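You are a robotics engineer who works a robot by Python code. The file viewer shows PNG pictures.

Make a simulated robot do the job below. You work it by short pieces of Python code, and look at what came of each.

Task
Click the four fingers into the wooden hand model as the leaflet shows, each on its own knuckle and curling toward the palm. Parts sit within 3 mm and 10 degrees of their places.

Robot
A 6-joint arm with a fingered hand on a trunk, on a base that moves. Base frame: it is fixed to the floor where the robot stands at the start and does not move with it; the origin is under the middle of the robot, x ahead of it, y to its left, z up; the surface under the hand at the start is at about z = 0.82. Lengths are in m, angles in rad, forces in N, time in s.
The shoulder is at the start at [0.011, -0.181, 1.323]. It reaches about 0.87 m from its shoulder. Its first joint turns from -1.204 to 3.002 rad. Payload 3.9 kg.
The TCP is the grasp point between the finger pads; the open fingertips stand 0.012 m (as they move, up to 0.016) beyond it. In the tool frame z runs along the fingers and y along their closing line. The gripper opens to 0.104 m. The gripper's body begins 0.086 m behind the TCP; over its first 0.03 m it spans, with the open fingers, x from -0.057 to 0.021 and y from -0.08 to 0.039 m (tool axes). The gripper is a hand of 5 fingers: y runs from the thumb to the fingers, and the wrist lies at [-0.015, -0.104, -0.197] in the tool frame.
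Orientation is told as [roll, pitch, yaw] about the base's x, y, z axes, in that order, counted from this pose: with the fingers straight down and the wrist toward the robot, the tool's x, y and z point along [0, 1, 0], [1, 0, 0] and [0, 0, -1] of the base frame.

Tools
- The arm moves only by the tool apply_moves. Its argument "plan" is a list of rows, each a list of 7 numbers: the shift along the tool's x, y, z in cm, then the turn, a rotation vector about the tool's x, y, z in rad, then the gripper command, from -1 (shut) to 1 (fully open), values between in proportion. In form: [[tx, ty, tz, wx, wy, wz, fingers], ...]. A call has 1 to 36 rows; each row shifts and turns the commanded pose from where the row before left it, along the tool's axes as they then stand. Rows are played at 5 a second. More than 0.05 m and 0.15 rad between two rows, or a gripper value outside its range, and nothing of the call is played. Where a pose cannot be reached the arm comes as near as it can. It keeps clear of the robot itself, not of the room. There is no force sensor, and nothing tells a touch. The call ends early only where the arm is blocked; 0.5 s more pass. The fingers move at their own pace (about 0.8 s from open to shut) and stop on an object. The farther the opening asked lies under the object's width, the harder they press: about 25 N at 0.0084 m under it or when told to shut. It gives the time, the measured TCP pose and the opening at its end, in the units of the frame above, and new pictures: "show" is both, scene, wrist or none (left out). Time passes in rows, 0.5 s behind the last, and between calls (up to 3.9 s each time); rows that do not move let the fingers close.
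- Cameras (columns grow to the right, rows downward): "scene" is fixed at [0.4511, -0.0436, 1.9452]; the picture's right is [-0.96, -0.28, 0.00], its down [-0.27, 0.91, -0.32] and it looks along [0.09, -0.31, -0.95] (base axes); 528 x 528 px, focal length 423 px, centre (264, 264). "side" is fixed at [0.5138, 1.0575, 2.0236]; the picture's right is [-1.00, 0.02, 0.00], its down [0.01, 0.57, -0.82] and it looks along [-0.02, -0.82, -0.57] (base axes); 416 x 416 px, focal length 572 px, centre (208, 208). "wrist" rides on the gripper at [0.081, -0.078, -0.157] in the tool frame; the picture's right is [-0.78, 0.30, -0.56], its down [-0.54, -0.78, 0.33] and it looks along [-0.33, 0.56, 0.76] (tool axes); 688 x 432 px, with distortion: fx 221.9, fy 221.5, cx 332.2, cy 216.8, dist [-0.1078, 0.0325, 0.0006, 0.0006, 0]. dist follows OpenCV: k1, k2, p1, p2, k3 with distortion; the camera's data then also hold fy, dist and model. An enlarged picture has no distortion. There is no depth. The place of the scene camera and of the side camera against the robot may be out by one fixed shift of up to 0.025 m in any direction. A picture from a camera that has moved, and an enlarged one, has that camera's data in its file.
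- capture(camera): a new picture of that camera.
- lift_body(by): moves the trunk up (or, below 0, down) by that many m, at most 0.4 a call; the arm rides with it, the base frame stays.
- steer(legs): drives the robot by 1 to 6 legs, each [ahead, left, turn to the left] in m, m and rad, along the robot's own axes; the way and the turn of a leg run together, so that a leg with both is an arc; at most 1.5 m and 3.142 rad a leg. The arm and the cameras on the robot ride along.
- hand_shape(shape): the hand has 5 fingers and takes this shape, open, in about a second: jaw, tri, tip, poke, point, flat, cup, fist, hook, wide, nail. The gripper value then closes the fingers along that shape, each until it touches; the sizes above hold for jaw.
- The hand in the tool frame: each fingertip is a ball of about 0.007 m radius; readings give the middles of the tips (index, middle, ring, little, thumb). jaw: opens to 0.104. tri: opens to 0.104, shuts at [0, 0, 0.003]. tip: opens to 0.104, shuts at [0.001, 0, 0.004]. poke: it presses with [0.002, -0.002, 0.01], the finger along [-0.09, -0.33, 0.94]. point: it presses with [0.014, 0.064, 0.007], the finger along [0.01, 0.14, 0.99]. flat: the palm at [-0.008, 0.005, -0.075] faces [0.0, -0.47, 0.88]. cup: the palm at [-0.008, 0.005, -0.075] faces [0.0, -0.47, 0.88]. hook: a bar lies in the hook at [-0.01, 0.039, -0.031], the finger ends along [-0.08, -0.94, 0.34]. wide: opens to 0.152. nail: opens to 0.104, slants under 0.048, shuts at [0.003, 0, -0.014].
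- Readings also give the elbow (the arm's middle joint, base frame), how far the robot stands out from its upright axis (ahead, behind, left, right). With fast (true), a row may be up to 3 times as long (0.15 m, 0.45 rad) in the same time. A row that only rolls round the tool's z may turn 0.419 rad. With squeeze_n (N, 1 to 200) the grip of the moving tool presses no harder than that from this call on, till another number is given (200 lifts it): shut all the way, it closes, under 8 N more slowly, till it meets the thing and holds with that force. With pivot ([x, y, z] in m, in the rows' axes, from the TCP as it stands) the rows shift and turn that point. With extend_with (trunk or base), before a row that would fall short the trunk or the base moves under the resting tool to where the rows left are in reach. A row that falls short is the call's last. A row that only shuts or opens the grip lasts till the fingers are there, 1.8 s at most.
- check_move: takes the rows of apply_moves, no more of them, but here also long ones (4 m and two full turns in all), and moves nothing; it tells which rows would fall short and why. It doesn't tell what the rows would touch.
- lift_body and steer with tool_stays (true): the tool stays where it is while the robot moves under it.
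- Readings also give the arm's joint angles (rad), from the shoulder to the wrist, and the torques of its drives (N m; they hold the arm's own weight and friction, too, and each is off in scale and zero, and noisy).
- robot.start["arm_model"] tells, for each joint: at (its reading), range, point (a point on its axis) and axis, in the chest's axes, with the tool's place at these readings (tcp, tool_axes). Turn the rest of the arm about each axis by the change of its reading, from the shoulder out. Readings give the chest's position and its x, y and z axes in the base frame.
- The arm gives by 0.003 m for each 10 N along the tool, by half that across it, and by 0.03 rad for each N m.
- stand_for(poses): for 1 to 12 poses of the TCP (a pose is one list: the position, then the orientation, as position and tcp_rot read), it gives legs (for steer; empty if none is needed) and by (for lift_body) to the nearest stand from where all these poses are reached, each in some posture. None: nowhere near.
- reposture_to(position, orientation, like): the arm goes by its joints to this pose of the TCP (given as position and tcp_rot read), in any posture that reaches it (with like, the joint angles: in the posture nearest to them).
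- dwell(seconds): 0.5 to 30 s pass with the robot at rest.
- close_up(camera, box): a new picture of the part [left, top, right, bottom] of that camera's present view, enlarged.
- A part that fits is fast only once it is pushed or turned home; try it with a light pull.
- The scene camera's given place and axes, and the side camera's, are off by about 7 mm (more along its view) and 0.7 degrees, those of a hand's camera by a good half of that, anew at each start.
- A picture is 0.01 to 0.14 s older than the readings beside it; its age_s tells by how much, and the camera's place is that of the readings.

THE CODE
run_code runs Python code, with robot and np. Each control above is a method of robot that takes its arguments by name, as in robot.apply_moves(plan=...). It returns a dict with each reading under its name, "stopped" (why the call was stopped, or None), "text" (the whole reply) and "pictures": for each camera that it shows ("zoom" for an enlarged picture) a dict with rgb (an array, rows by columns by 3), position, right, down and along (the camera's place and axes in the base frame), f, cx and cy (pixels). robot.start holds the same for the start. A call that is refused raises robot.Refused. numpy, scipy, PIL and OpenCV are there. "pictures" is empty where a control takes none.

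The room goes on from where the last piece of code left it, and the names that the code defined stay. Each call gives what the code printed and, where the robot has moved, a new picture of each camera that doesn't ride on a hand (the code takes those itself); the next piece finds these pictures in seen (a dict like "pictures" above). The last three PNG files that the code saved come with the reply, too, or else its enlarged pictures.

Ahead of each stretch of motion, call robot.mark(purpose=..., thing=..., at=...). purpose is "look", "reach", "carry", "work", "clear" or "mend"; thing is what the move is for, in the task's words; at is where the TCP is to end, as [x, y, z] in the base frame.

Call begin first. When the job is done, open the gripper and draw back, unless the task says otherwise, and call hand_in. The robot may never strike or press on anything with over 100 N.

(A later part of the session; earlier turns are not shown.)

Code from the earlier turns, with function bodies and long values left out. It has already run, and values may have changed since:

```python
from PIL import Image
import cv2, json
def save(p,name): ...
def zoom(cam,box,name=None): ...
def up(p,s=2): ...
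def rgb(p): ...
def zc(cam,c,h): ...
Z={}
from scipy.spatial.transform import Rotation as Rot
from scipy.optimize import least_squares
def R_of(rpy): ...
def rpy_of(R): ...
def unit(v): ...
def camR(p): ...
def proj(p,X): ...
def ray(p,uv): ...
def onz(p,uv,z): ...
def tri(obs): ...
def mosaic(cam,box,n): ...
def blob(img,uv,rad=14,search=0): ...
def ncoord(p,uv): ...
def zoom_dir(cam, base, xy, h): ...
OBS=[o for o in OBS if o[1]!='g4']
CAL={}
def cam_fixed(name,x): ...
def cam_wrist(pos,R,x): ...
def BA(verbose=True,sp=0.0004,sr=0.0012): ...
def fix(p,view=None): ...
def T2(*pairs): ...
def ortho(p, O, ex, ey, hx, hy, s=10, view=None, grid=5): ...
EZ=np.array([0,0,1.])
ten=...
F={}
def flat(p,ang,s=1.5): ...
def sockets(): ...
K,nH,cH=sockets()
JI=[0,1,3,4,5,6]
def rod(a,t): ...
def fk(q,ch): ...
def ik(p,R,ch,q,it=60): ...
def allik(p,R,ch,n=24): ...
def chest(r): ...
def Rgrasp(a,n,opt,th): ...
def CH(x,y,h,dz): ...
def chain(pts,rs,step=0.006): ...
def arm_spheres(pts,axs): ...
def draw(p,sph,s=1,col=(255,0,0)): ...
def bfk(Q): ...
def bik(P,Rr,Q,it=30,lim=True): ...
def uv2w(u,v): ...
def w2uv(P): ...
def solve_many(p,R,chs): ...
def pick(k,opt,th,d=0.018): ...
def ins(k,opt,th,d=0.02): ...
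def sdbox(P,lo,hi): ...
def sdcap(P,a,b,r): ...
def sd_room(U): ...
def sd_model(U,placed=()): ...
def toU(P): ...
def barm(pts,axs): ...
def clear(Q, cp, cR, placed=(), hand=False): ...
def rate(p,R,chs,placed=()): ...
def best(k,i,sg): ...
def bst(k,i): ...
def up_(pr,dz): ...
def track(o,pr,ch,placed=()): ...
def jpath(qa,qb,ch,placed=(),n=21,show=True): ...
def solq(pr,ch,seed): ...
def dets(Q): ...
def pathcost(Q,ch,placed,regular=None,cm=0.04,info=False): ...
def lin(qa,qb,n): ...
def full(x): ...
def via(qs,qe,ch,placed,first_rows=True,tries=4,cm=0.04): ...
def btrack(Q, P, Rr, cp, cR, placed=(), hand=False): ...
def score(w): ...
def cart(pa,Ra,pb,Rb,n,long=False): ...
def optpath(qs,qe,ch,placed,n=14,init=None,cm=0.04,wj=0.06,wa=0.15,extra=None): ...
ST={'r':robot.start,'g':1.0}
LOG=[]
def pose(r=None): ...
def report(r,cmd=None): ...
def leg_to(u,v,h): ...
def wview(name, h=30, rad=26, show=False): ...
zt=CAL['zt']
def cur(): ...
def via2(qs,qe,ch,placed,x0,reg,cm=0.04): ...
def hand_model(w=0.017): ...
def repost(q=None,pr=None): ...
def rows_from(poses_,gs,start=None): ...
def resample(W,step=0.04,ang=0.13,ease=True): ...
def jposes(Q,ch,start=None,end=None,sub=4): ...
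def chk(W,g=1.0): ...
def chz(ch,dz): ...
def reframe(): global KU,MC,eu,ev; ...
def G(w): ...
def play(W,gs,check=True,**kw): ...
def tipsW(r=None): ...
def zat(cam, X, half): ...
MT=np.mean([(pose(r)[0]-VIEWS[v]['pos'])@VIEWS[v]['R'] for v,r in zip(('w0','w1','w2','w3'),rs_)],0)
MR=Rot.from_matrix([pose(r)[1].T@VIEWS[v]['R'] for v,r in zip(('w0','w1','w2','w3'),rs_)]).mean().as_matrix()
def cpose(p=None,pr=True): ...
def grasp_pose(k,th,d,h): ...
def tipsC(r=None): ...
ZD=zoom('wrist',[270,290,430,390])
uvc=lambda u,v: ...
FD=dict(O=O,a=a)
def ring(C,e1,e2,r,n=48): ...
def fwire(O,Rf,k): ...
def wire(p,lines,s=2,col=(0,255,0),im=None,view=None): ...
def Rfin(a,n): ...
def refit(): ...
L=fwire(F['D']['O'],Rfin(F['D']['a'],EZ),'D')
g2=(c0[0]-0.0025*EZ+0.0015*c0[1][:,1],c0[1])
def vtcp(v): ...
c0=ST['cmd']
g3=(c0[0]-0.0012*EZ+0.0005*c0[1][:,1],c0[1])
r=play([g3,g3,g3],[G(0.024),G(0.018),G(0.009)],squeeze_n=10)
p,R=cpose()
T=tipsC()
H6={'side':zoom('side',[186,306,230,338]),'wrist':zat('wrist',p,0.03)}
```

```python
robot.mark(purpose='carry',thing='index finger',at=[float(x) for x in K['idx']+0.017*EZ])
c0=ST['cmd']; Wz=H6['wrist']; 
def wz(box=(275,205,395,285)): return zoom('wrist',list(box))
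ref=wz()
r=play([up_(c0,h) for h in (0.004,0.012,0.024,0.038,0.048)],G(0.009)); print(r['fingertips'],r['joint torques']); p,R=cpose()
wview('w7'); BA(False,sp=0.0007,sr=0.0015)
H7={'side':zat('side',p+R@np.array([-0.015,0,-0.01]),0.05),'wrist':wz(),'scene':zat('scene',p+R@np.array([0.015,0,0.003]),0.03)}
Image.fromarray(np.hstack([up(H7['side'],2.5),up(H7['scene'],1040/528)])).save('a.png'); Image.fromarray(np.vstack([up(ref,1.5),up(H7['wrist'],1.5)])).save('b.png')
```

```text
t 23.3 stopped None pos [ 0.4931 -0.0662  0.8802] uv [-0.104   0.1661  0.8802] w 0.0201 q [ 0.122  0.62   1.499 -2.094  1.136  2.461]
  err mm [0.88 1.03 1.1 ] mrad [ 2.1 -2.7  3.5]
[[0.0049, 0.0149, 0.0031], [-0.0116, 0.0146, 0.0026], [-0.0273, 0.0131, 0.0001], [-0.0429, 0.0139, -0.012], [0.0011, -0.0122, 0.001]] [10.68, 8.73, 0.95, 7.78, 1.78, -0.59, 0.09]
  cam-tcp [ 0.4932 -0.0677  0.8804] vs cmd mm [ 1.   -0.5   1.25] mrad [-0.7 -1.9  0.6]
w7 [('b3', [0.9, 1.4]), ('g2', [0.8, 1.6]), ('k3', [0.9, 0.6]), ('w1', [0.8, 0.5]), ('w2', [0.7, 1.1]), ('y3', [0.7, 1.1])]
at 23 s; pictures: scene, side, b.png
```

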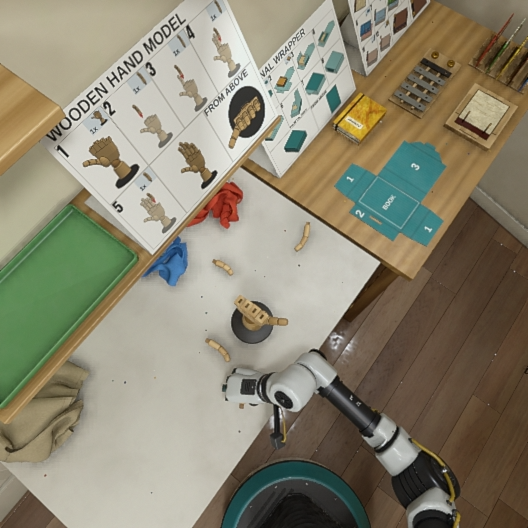

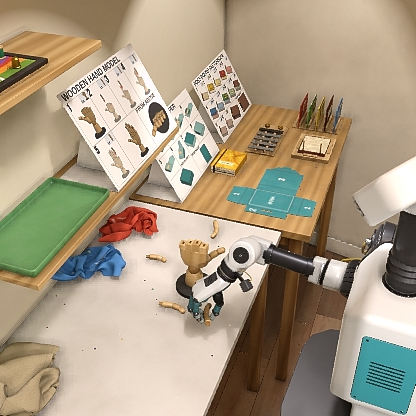

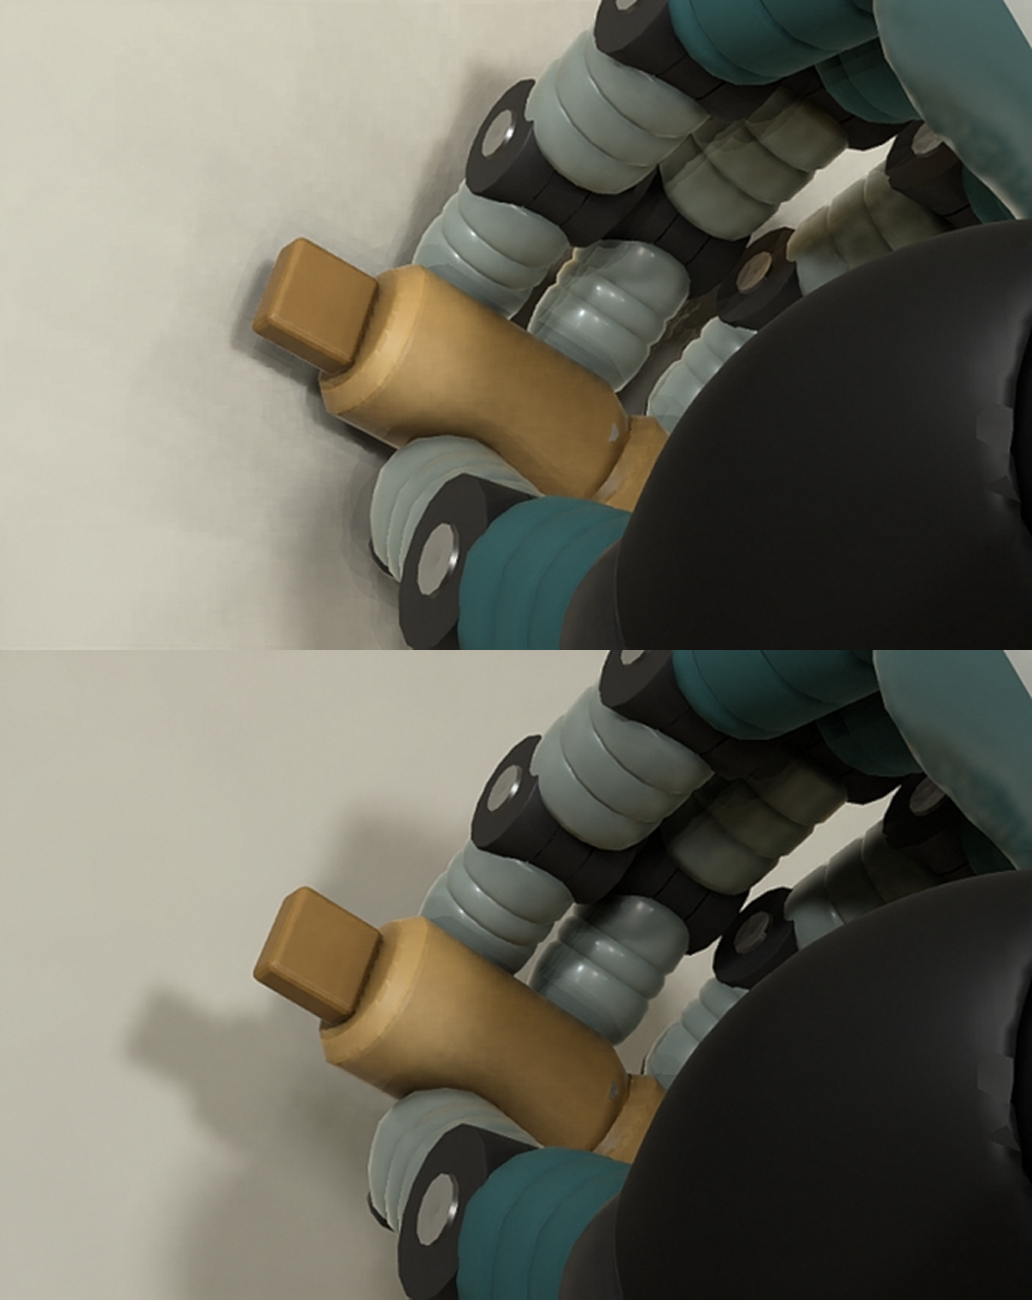

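```python
from scipy.ndimage import map_coordinates
from scipy.spatial import ConvexHull
SH0=dict(L=10.0,W=10.8,T=5.0,L1=33.0,L2=24.0,L3=18.5,f1=17.0,f2=37.0,Ra=8.8,Rb=8.3,Rc=8.1,Rd=7.6,Re=7.4,Rf=6.9,c0=2.4,r0=6.8,c1=3.0,c2=2.0,c3=2.5,c4=2.0,c5=3.2,rt=4.2)
SHK=list(SH0)
TH=np.linspace(0,2*np.pi,28,endpoint=False)
def cbox(lo,hi,b):
    lo,hi=np.array(lo,float),np.array(hi,float); V=[]
    for sx in (0,1):
        for sy in (0,1):
            for sz in (0,1):
                s=np.array([sx,sy,sz]); c=np.where(s,hi,lo); d=np.where(s,-b,b)
                for ax in range(3): e=d.copy(); e[ax]=0; V.append(c+e)
    return np.array(V)
def fparts(S):
    out=[cbox((-S['L'],-S['W']/2,-S['T']/2),(2,S['W']/2,S['T']/2),0.45)]
    o=np.zeros(3)
    for L,f,prof in ((S['L1'],0,[(0,S['r0']),(S['c0'],S['Ra']),(S['L1']-S['c1'],S['Rb']),(S['L1']-0.3,S['Rb']*0.78)]),
                     (S['L2'],S['f1'],[(0.3,S['Rc']*0.78),(S['c2'],S['Rc']),(S['L2']-S['c3'],S['Rd']),(S['L2']-0.3,S['Rd']*0.78)]),
                     (S['L3'],S['f2'],[(0.3,S['Re']*0.78),(S['c4'],S['Re']),(S['L3']-S['c5'],S['Rf']),(S['L3']-0.3*S['c5'],(S['Rf']+S['rt'])/2+0.3),(S['L3'],S['rt'])])):
        f=np.radians(f); a=np.array([np.cos(f),np.sin(f),0]); c=np.array([-np.sin(f),np.cos(f),0])
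        out.append(np.vstack([o+s*a+r*(np.cos(TH)[:,None]*c+np.sin(TH)[:,None]*EZ) for s,r in prof])); o=o+L*a
    return [v*1e-3 for v in out]
def woodness(c): c=np.asarray(c,float); return (c[...,0]-c[...,2])/(c.sum(-1)+20)
def hulls(q,parts,O,Rf):
    H=[]
    for V in parts: uv=proj(q,O+V@Rf.T); H.append((uv,ConvexHull(uv).vertices))
    return H
def samples(q,img,parts,O,Rf,srch,use=None,occl=None,step=0.8,needwood=True):
    H=hulls(q,parts,O,Rf); k=q['f']/((O-q['position'])@q['along'])*1e-3; out=[]; I=img.astype(np.float32)
    for pi,(uv,hv) in enumerate(H):
        if use is not None and pi not in use: continue
        acc=0
        for i,j in zip(hv,np.roll(hv,-1)):
            d=uv[j]-uv[i]; l=np.linalg.norm(d)
            if l<1e-6: continue
            nrm=np.array([d[1],-d[0]])/l
            while acc<l:
                t=acc/l; acc+=step*k*(0.6 if pi==0 else 1); x=uv[i]+t*d
                if any(cv2.pointPolygonTest(u2[h2].astype(np.float32),(float(x[0]),float(x[1])),True)>-0.7*k for m,(u2,h2) in enumerate(H) if m!=pi): continue
                if occl is not None and occl(x): continue
                s=np.arange(-(srch+0.6)*k,(srch+0.6)*k,0.5); xy=x[:,None]+nrm[:,None]*s-0.5
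                if xy.min()<1 or xy[0].max()>I.shape[1]-2 or xy[1].max()>I.shape[0]-2: continue
                C=np.stack([map_coordinates(I[...,c],xy[::-1],order=1) for c in range(3)],1)
                w=woodness(C); m=max(2,int(0.5*k*2)); 
                cs=np.r_[0,np.cumsum(w)]; ii=np.arange(m,len(s)-m); 
                if len(ii)<3: continue
                win=(cs[ii]-cs[ii-m])/m; wout=(cs[ii+m]-cs[ii])/m; b=np.argmax(win-wout)
                if (win-wout)[b]<0.06 or win[b]<0.13 or wout[b]>0.13: continue
                i0=ii[b]; ci=C[i0-m:i0-m//2].mean(0); co=C[i0+m//2:i0+m].mean(0)
                ch_=lambda c:c[...,0]-c[...,2]-0.25*0
                sig=(ch_(C[i0-m:i0+m])-ch_(co))/(ch_(ci)-ch_(co)+1e-6)
                if abs(ch_(ci)-ch_(co))<12: continue
                e=s[i0-m]-0.25+0.5*np.clip(sig,0,1).sum()
                out.append((pi,i,j,t,x+nrm*e,nrm,k))
            acc-=l
    return out
def sres(q,S,parts,O,Rf):
    if not S: return np.zeros(0)
    X=np.array([parts[pi][i]*(1-t)+parts[pi][j]*t for pi,i,j,t,_,_,_ in S]); uv=proj(q,O+X@Rf.T)
    return ((uv-np.array([s[4] for s in S]))*np.array([s[5] for s in S])).sum(1)/S[0][6]
def show_fit(p,q,parts,O,Rf,S=None,s=2,im=None,col=(0,255,0)):
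    im=up(p,s).copy() if im is None else im
    for uv,hv in hulls(q,parts,O,Rf): cv2.polylines(im,[np.round((uv[hv]*s-.5)*16).astype(np.int32)],True,col,1,cv2.LINE_AA,4)
    for x in S or []: cv2.circle(im,tuple(np.round((x[4]*s-.5)*16).astype(int).tolist()),28,(255,0,0),-1,cv2.LINE_AA,4)
    return im
def fit_shape(groups,S0_,free,its=(1.5,0.8,0.5)):
    S=dict(S0_); P=[[g['O'].copy(),g['R'].copy()] for g in groups]
    for srch in its:
        parts=fparts(S); SM=[[samples(fix(p),rgb(p),parts,O,Rf,srch) for p in g['views']] for g,(O,Rf) in zip(groups,P)]
        def un(x):
            S2=dict(S); S2.update({k:S[k]+x[i] for i,k in enumerate(free)}); n=len(free)
            return S2,[[O+1e-3*x[n+6*i:n+6*i+3],Rot.from_rotvec(0.02*x[n+6*i+3:n+6*i+6]).as_matrix()@Rf] for i,(O,Rf) in enumerate(P)]
        QS=[[fix(p) for p in g['views']] for g in groups]
        def res(x):
            S2,P2=un(x); pa=fparts(S2); r=[sres(q,sm,pa,O,Rf)/0.1 for qs,sms,(O,Rf) in zip(QS,SM,P2) for q,sm in zip(qs,sms)]
            r.append([(S2[k]-S0_[k])/(2 if k[0] in 'Lf' else 0.3) for k in free])
            for (O,Rf),g in zip(P2,groups):
                if g.get('flat'): r.append([Rf[2,0]/0.004,Rf[2,1]/0.02,(O[2]-zt-0.0088)/0.0003])
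            return np.concatenate(r)
        s=least_squares(res,np.zeros(len(free)+6*len(P)),loss='cauchy',f_scale=1.5); S,P=un(s.x)
    print('rms',np.median(np.abs(s.fun))*0.148,{k:round(float(v),2) for k,v in S.items()})
    return S,P,SM
refit(); reframe(); p=fix(Z['scD']); e=onz(p,ten['D'][0],zt+0.0113); pin=onz(p,ten['D'][2],zt+0.0165); a=pin-e; a[2]=0; a=unit(a); O=e+a*0.0103; O[2]=zt+0.0087
groups=[dict(O=O,R=Rfin(a,EZ),views=[Z['scD'],Z['sdD']],flat=1),dict(O=F['C']['O'],R=Rfin(F['C']['a'],EZ),views=[Z['scC'],Z['sdC']],flat=1),dict(O=FD['O'],R=Rfin(FD['a'],EZ),views=[ZD],flat=1)]
SHP={}; S,P,SM=fit_shape(groups,SH0,SHK); SHP['C']=SHP['D']=S
for O,Rf in P: print(O,O[2]-zt,Rf[:,0],Rf[:,2])
Image.fromarray(show_fit(ZD,fix(ZD),fparts(S),*P[2],SM[2][0])).save('a.png')
Image.fromarray(np.hstack([show_fit(Z['scC'],fix(Z['scC']),fparts(S),*P[1],SM[1][0],832/528),show_fit(Z['sdD'],fix(Z['sdD']),fparts(S),*P[0],SM[0][1])])).save('b.png')
```

```text
little [ 0.5575 -0.271   0.9842] [np.float64(5.83), np.float64(11.29), np.float64(5.7), np.float64(11.54)]
ring [ 0.5376 -0.2629  0.9922] [np.float64(5.88), np.float64(11.28), np.float64(5.65), np.float64(11.45)]
mid [ 0.5177 -0.255   0.9972] [np.float64(5.97), np.float64(11.75), np.float64(5.95), np.float64(11.63)]
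idx [ 0.4978 -0.2469  0.9922] [np.float64(6.02), np.float64(11.61), np.float64(5.92), np.float64(11.61)]
pitch 0.0214523688596823
rms 0.07817850237592315 {'L': 11.0, 'W': 10.82, 'T': 3.84, 'L1': 32.02, 'L2': 24.13, 'L3': 19.56, 'f1': 17.04, 'f2': 37.7, 'Ra': 8.73, 'Rb': 8.17, 'Rc': 8.18, 'Rd': 7.61, 'Re': 7.71, 'Rf': 7.22, 'c0': 1.99, 'r0': 7.02, 'c1': 2.96, 'c2': 1.97, 'c3': 2.42, 'c4': 2.15, 'c5': 4.16, 'rt': 3.18}
[ 0.523  -0.008   0.8306] 0.009056309218776093 [ 0.3136 -0.9495  0.0008] [-0.093  -0.0299  0.9952]
[ 0.622  -0.1762  0.8307] 0.009076859467416654 [-0.972   0.235  -0.0029] [0.0094 0.051  0.9987]
[ 0.4839 -0.0484  0.8399] 0.018273567042298433 [ 0.1708 -0.9806 -0.0965] [ 0.0201 -0.0945  0.9953]
at 23 s; pictures: a.png, b.png
```

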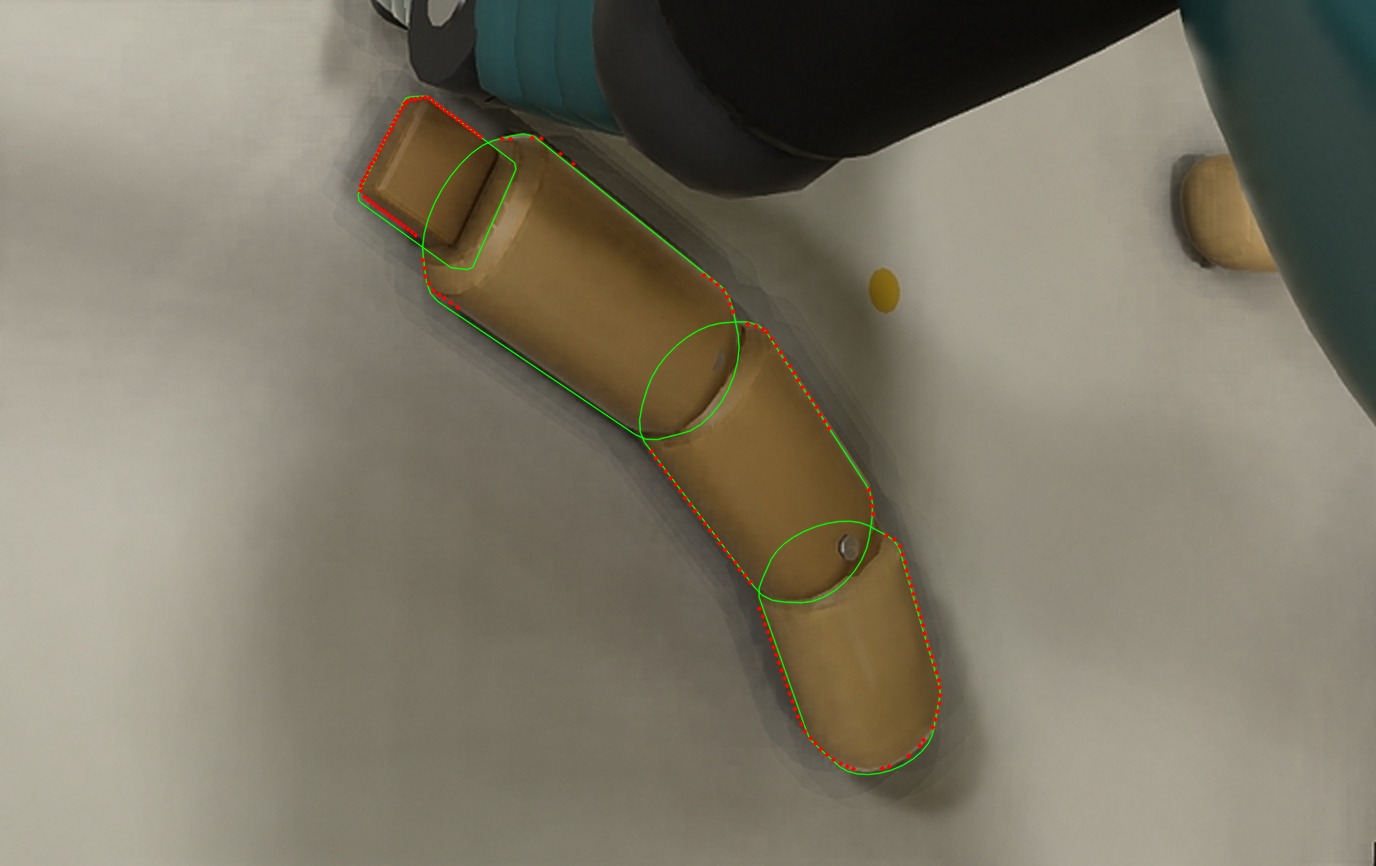

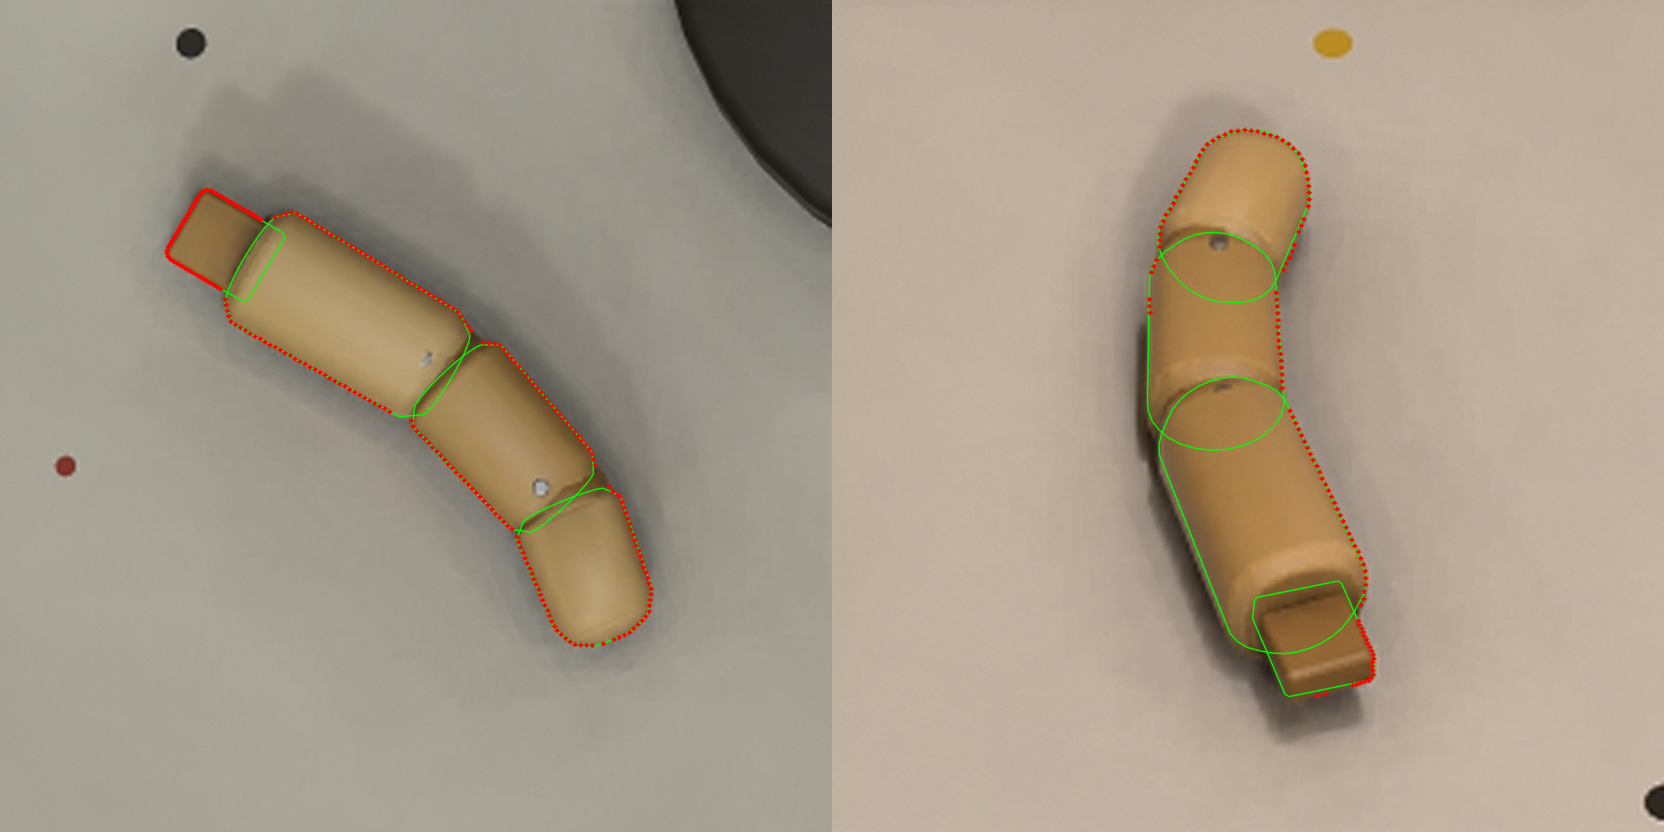

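```python
def rob(r,c=1.5): return np.sign(r)*c*np.sqrt(np.log1p((r/c)**2))
def fit_shape(groups,S0_,free,its=(1.5,0.8,0.5),quiet=False):
    S=dict(S0_); P=[[g['O'].copy(),g['R'].copy()] for g in groups]
    QS=[[p if p.get('fixed') else fix(p) for p in g['views']] for g in groups]
    for srch in its:
        parts=fparts(S); SM=[[samples(q,rgb(q),parts,O,Rf,srch,occl=q.get('occl'),use=q.get('use')) for q in qs] for qs,(O,Rf) in zip(QS,P)]
        def un(x):
            S2=dict(S); S2.update({k:S[k]+x[i] for i,k in enumerate(free)}); n=len(free)
            return S2,[[O+1e-3*x[n+6*i:n+6*i+3],Rot.from_rotvec(0.02*x[n+6*i+3:n+6*i+6]).as_matrix()@Rf] for i,(O,Rf) in enumerate(P)]
        def res(x):
            S2,P2=un(x); pa=fparts(S2) if free else parts; r=[rob(sres(q,sm,pa,O,Rf)/0.12)*0.4 for qs,sms,(O,Rf) in zip(QS,SM,P2) for q,sm in zip(qs,sms)]
            r.append([(S2[k]-S0_[k])/({'L1':3,'L2':3,'L3':3,'f1':2,'f2':2,'T':0.1}.get(k,0.3)) for k in free])
            for (O,Rf),g in zip(P2,groups):
                if g.get('flat'): r.append([(Rf[2,0]+0.005)/0.004,(Rf[2,1]+0.05)/0.03,(O[2]-zt-0.0088)/0.0002])
                r.append((O-g['O'])/g.get('sp',0.005)); r.append(Rot.from_matrix(Rf@g['R'].T).as_rotvec()/g.get('sr',0.15))
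                for q,loc,uv in g.get('pts',[]):
                    q=q if q.get('fixed') else fix(q); k=q['f']/((O-q['position'])@q['along'])*1e-3; r.append((proj(q,O+Rf@np.array(loc))[0]-np.array(uv))/k/0.1)
            return np.concatenate(r)
        s=least_squares(res,np.zeros(len(free)+6*len(P))); S,P=un(s.x)
    sd=np.sqrt(np.diag(np.linalg.pinv(s.jac.T@s.jac)))[len(free):]
    if not quiet: print('n',[[len(a) for a in b] for b in SM],'mad',round(np.median(np.abs(s.fun))*0.148/0.4*1.2,3),'sd',sd[:3].round(2),(sd[3:6]*20).round(1),{k:round(float(S[k]),2) for k in free})
    return S,P,SM
SH1=dict(SH0,L=10.5,L1=32.3,L3=19.5,c0=2.0,r0=7.0,Ra=8.75,Rb=8.2,Rc=8.2,Re=7.7,Rf=7.2,c5=4.0,rt=3.4,T=4.9)
S,P,SM=fit_shape(groups,SH1,SHK); SHP['C']=SHP['D']=S
for O,Rf in P: print(O,O[2]-zt,Rf[:,0],Rf[:,2])
FP={'C':P[1]}
for k,sc in (('A',1.175),('B',0.735)):
    S1_=dict(S); S1_.update(L1=S['L1']*sc,L2=S['L2']*sc,L3=S['L3']*sc)
    SHP[k],Pk,SMk=fit_shape([dict(O=F[k]['O'],R=Rfin(F[k]['a'],EZ),views=[Z['sc'+k],Z['sd'+k]],flat=1)],S1_,['L1','L2','L3','f1','f2'],its=(2,1.2,0.6,0.5)); FP[k]=Pk[0]; print(k,Pk[0][0],Pk[0][1][:,0],Pk[0][1][:,2])
Image.fromarray(np.hstack([show_fit(Z['sc'+k],fix(Z['sc'+k]),fparts(SHP[k]),*FP[k],None,1.5) for k in 'AB'])).save('a.png')
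p7,R7=vtcp('w7'); a0=R7@np.array([-np.cos(0.05),0,-np.sin(0.05)]); O0=p7+R7@np.array([0.0165,0.0015,0.002])
g=dict(O=O0,R=Rfin(a0,-R7[:,2]),views=[H7['wrist'],H7['side'],H7['scene']])
S_,P,SM=fit_shape([g],SHP['D'],[],its=(2,1.2,0.6,0.4)); O,Rf=P[0]; print((O-p7)@R7,R7.T@Rf)
Image.fromarray(np.hstack([show_fit(H7['side'],fix(H7['side']),fparts(S),O,Rf,SM[0][1],1.9)[:790],show_fit(H7['scene'],fix(H7['scene']),fparts(S),O,Rf,SM[0][2],1.5)[:790]])).save('b.png')
Image.fromarray(show_fit(H7['wrist'],fix(H7['wrist']),fparts(S),O,Rf,SM[0][0])).save('c.png')
```

```text
n [[237, 127], [261, 104], [143]] mad 0.073 sd [0.06 0.16 0.12] [ 3.7 14.9  1.6] {'L': 10.75, 'W': 10.71, 'T': 4.86, 'L1': 32.22, 'L2': 24.23, 'L3': 19.44, 'f1': 17.11, 'f2': 37.99, 'Ra': 8.72, 'Rb': 8.21, 'Rc': 8.21, 'Rd': 7.6, 'Re': 7.7, 'Rf': 7.18, 'c0': 2.02, 'r0': 6.92, 'c1': 2.93, 'c2': 1.9, 'c3': 2.47, 'c4': 2.01, 'c5': 4.08, 'rt': 3.23}
[ 0.523  -0.0078  0.8305] 0.008913868945330305 [ 0.3146 -0.9492 -0.0056] [-0.0448 -0.0208  0.9988]
[ 0.6222 -0.1763  0.8306] 0.00897051603107979 [-0.9721  0.2345 -0.0027] [0.0063 0.0377 0.9993]
[ 0.4874 -0.0518  0.8304] 0.008829805743582608 [ 0.143  -0.9897 -0.0054] [-0.0571 -0.0137  0.9983]
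n [[196, 102]] mad 0.125 sd [0.04 0.11 0.12] [ 2.7 14.7  2.6] {'L1': 37.86, 'L2': 28.72, 'L3': 22.73, 'f1': 16.91, 'f2': 37.96}
A [ 0.4535 -0.5753  0.8303] [-0.0844  0.9964 -0.002 ] [0.0025 0.0022 1.    ]
n [[203, 114]] mad 0.139 sd [0.05 0.06 0.1 ] [16.5  4.5  3.5] {'L1': 25.49, 'L2': 19.27, 'L3': 15.3, 'f1': 18.0, 'f2': 38.73}
B [ 0.6738 -0.3932  0.8304] [-0.9902  0.1396 -0.0025] [0.0027 0.0369 0.9993]
n [[116, 122, 73]] mad 0.131 sd [0.04 0.04 0.1 ] [ 2.5 16.8  1.3] {}
[0.0165 0.0006 0.0013] [[-0.9995  0.0047  0.0324]
 [-0.0053 -0.9998 -0.0178]
 [-0.0323  0.0179 -0.9993]]
at 23 s; pictures: a.png, b.png, c.png
```

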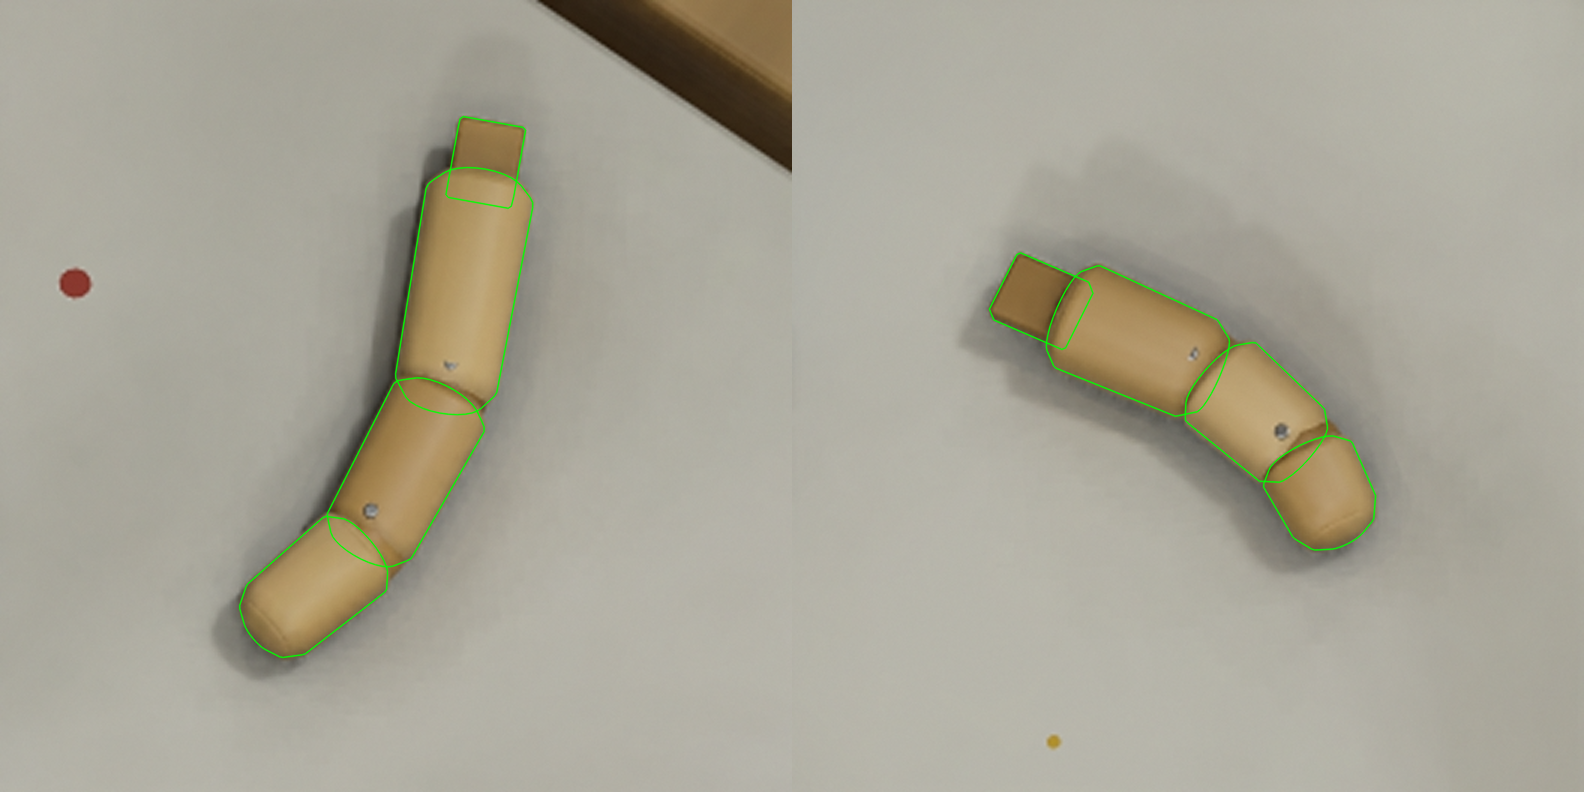

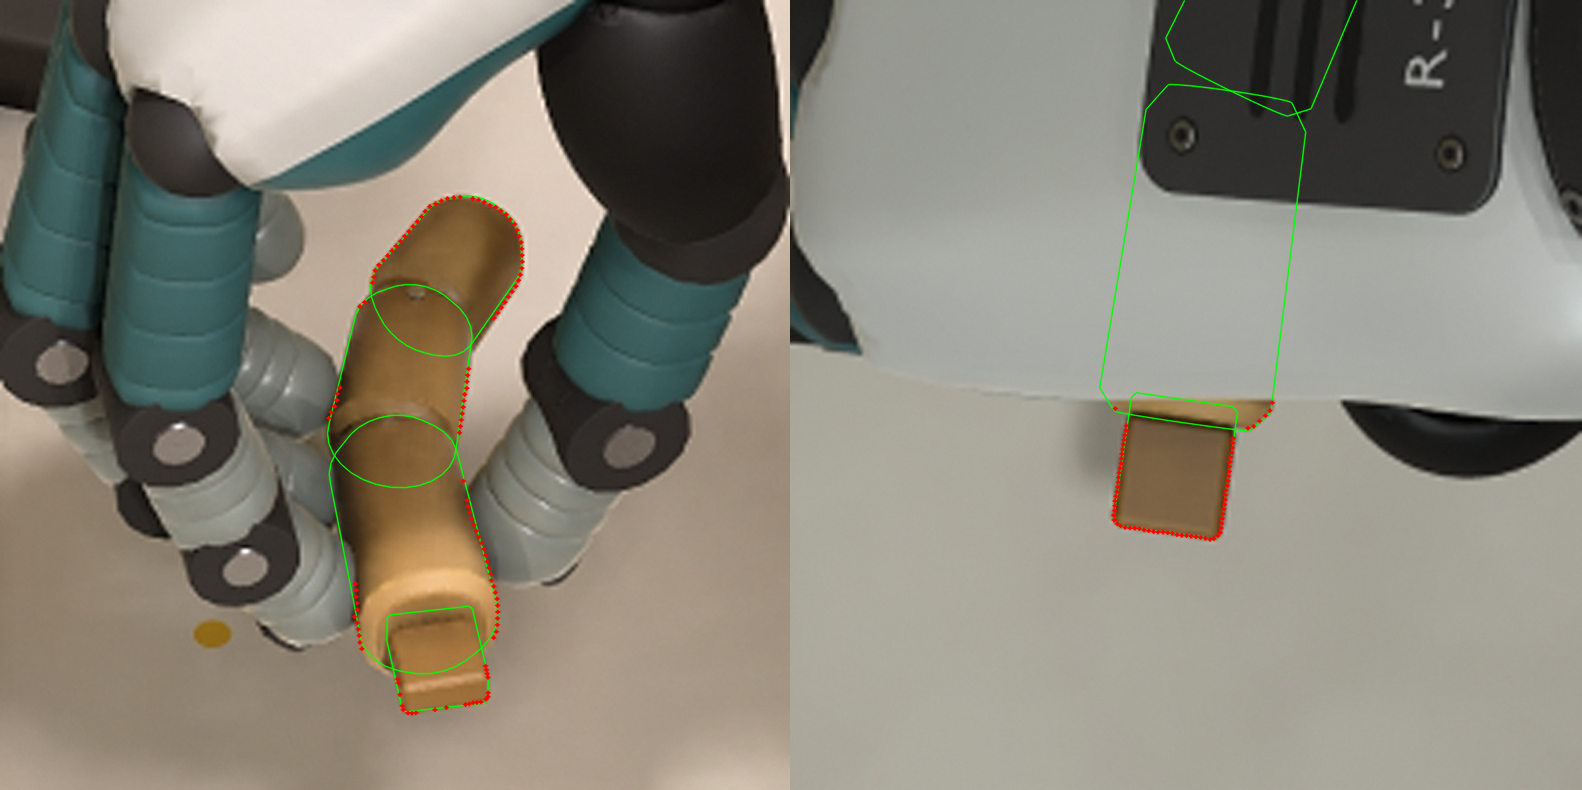

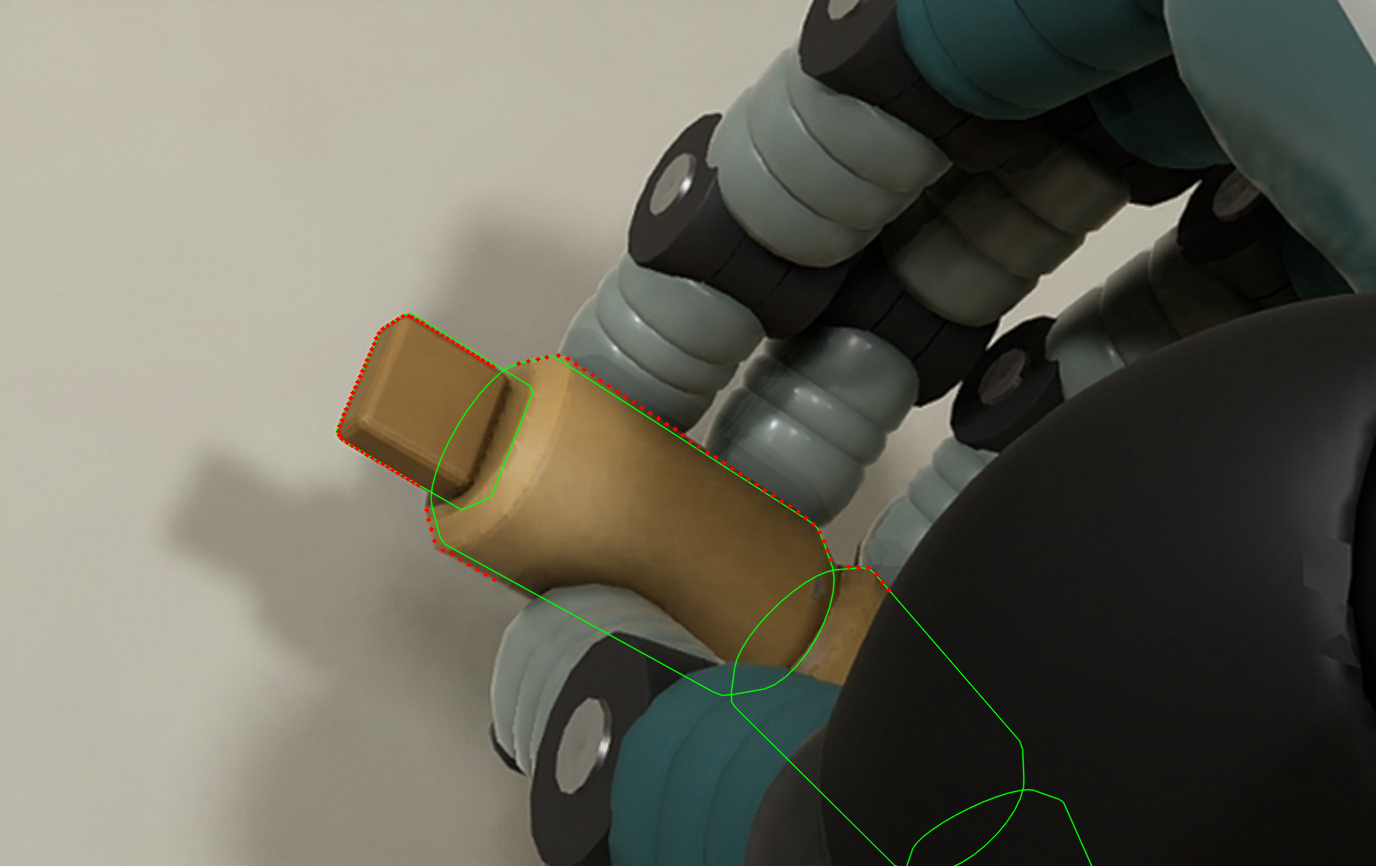

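```python
INH=((O-p7)@R7,R7.T@Rf)
def centre(k):
    S=SHP[k]; f1,f2=np.radians([S['f1'],S['f2']]); j1=np.array([S['L1'],0,0]); j2=j1+S['L2']*np.array([np.cos(f1),np.sin(f1),0]); j3=j2+(S['L3']-6)*np.array([np.cos(f2),np.sin(f2),0])
    return np.array([[4,0,0],j1,j2,j3])*1e-3
FL={k:[(x[0],x[1]) for x in centre(k)] for k in 'ABCD'}; print(FL)
def held(k,inh):
    c=np.vstack([[-0.007,0,0],[-0.002,0,0],centre(k)]); return chain(inh[0]+c@inh[1].T,[0.005,0.005,0.0088,0.0083,0.0078,0.0072],0.004)
def tool_for(O,Rf,inh): R=Rf@inh[1].T; return O-R@inh[0],R
def RH(): return np.column_stack([EZ,cH,nH])
TL=0.0107
hov=tool_for(K['idx']+EZ*(TL+0.010),RH(),INH); pre=up_(hov,0.02)
qn,ch=cur(); qI,s=solq(hov,ch,[0.14,0.74,1.0,-0.72,1.08,-0.23]); print(qI,s); qp,s=solq(pre,ch,qI)
HM=np.vstack([held('D',INH),hand_model(0.017)])
Q,c=optpath(qn,qp,ch,(),n=10,wj=0.08,cm=0.025); pathcost(Q,ch,(),info=True); d,sv=dets(Q); t,R,_,_=bfk(Q)
print(np.column_stack([Q[:,JI],sv*np.sign(d),toU(ch[0]+t@ch[1].T),clear(Q,np.tile(ch[0],(len(Q),1)),np.tile(ch[1],(len(Q),1,1)),(),True)[2]]).round(3))
W=resample(jposes(Q,ch,ST['cmd'],pre)+[hov],step=0.025,ang=0.12); print(len(W),chk(W,G(0.009)))
```

```text
{'A': [(np.float64(0.004), np.float64(0.0)), (np.float64(0.03785821883174917), np.float64(0.0)), (np.float64(0.06533367634836357), np.float64(0.008352772862700295)), (np.float64(0.07852787166315518), np.float64(0.018645078213829))], 'B': [(np.float64(0.004), np.float64(0.0)), (np.float64(0.02549245247805794), np.float64(0.0)), (np.float64(0.04382008773282644), np.float64(0.005954905768335713)), (np.float64(0.05107217991748919), np.float64(0.011772100198637073))], 'C': [(np.float64(0.004), np.float64(0.0)), (np.float64(0.032217047493249135), np.float64(0.0)), (np.float64(0.05537392519604964), np.float64(0.007126432246691953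)), (np.float64(0.06596585617372376), np.float64(0.015399970899533152))], 'D': [(np.float64(0.004), np.float64(0.0)), (np.float64(0.032217047493249135), np.float64(0.0)), (np.float64(0.05537392519604964), np.float64(0.007126432246691953)), (np.float64(0.06596585617372376), np.float64(0.015399970899533152))]}
[ 0.068   0.783   0.      1.1061 -0.6205  1.012  -0.2773] 0.6032084249300872
len 0.25 ang 1.88 jl 3.19 self 0.112 room 0.048 model 0.025 mg 0.54 sv [0.116 0.103 0.095 0.094 0.088 0.079]
[[ 0.122  0.62   1.499 -2.094  1.136  2.461  0.116 -0.103  0.166  0.882  0.085]
 [ 0.102  0.67   1.494 -1.968  1.055  2.255  0.109 -0.094  0.151  0.898  0.068]
 [ 0.082  0.715  1.483 -1.834  0.981  2.036  0.103 -0.085  0.137  0.914  0.078]
 [ 0.062  0.754  1.469 -1.693  0.918  1.803  0.098 -0.077  0.123  0.93   0.064]
 [ 0.043  0.786  1.452 -1.546  0.868  1.56   0.095 -0.069  0.109  0.946  0.053]
 [ 0.027  0.812  1.433 -1.396  0.832  1.308  0.094 -0.061  0.095  0.963  0.045]
 [ 0.014  0.831  1.412 -1.246  0.813  1.051  0.094 -0.054  0.081  0.98   0.037]
 [ 0.005  0.844  1.388 -1.097  0.809  0.791  0.092 -0.048  0.068  0.997  0.033]
 [ 0.002  0.852  1.36  -0.954  0.823  0.532  0.088 -0.042  0.055  1.014  0.025]
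 [ 0.008  0.853  1.311 -0.818  0.857  0.27   0.083 -0.037  0.037  1.029  0.028]
 [ 0.021  0.847  1.255 -0.696  0.908  0.016  0.079 -0.034  0.02   1.043  0.025]
 [ 0.046  0.824  1.17  -0.596  0.974 -0.242  0.075 -0.033 -0.001  1.049  0.026]]
19 every row is in reach
fingertips at the last pose, as now bent (base frame): [[0.505, -0.235, 1.025], [0.506, -0.235, 1.041], [0.503, -0.236, 1.058], [0.492, -0.23, 1.073], [0.493, -0.259, 1.029]]
at 23 s; pictures: scene, side
```

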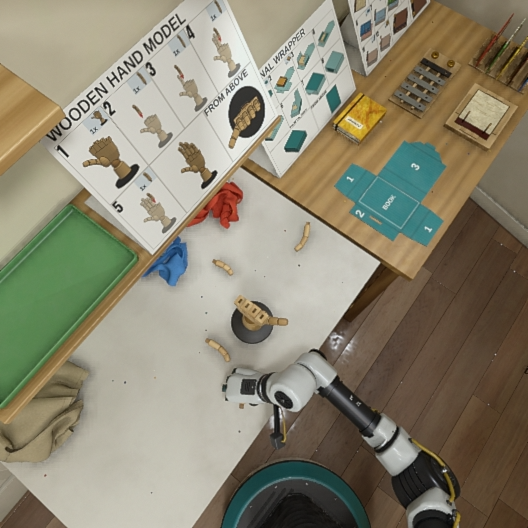

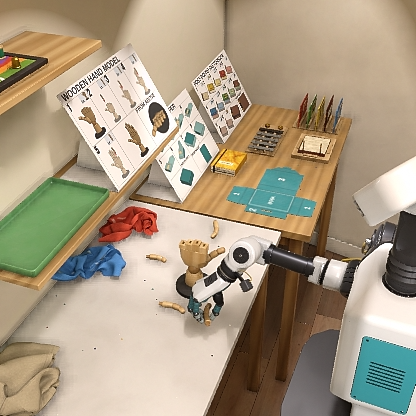

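```python
r=play(W,G(0.009),check=False); print(r['fingertips'],r['joint torques']); p,R=cpose()
pw8=wview('w8'); BA(False,sp=0.0007,sr=0.0015)
X=K['idx']+0.015*EZ
H8={'side':zat('side',X+0.015*EZ,0.06),'wrist':zat('wrist',X,0.04),'scene':zat('scene',X+0.02*EZ,0.05)}
Image.fromarray(np.hstack([up(H8['side'],1.9)[:790],up(H8['scene'],1.5)[:790]])).save('a.png'); Image.fromarray(up(H8['wrist'],2)).save('b.png'); Image.fromarray(up(pw8,2)).save('c.png')
```

```text
t 27.5 stopped None pos [ 0.4966 -0.2477  1.0306] uv [-0.033  -0.0012  1.0306] w 0.0166 q [ 0.065  0.787  1.122 -0.621  1.004 -0.269]
  err mm [-0.33 -0.61  1.11] mrad [4. 1. 3.]
[[0.0067, 0.0148, 0.0042], [-0.0116, 0.0146, 0.0026], [-0.029, 0.0111, -0.0002], [-0.0433, 0.0124, -0.0122], [0.0001, -0.0133, 0.0019]] [9.03, 12.85, 0.42, 5.97, 1.05, 0.34, 0.14]
  cam-tcp [ 0.4962 -0.2469  1.0293] vs cmd mm [-0.77  0.18 -0.22] mrad [ 4.  -3.9  3.4]
w8 [('b3', [-2.3, -2.2]), ('g2', [-2.1, -2.1]), ('k2', [-2.8, -2.2]), ('r3', [-2.7, -2.6]), ('w2', [-2.3, -2.3]), ('y1', [-3.6, -1.4]), ('y3', [-2.4, -2.5])]
at 27 s; pictures: scene, side, a.png, b.png, c.png
```

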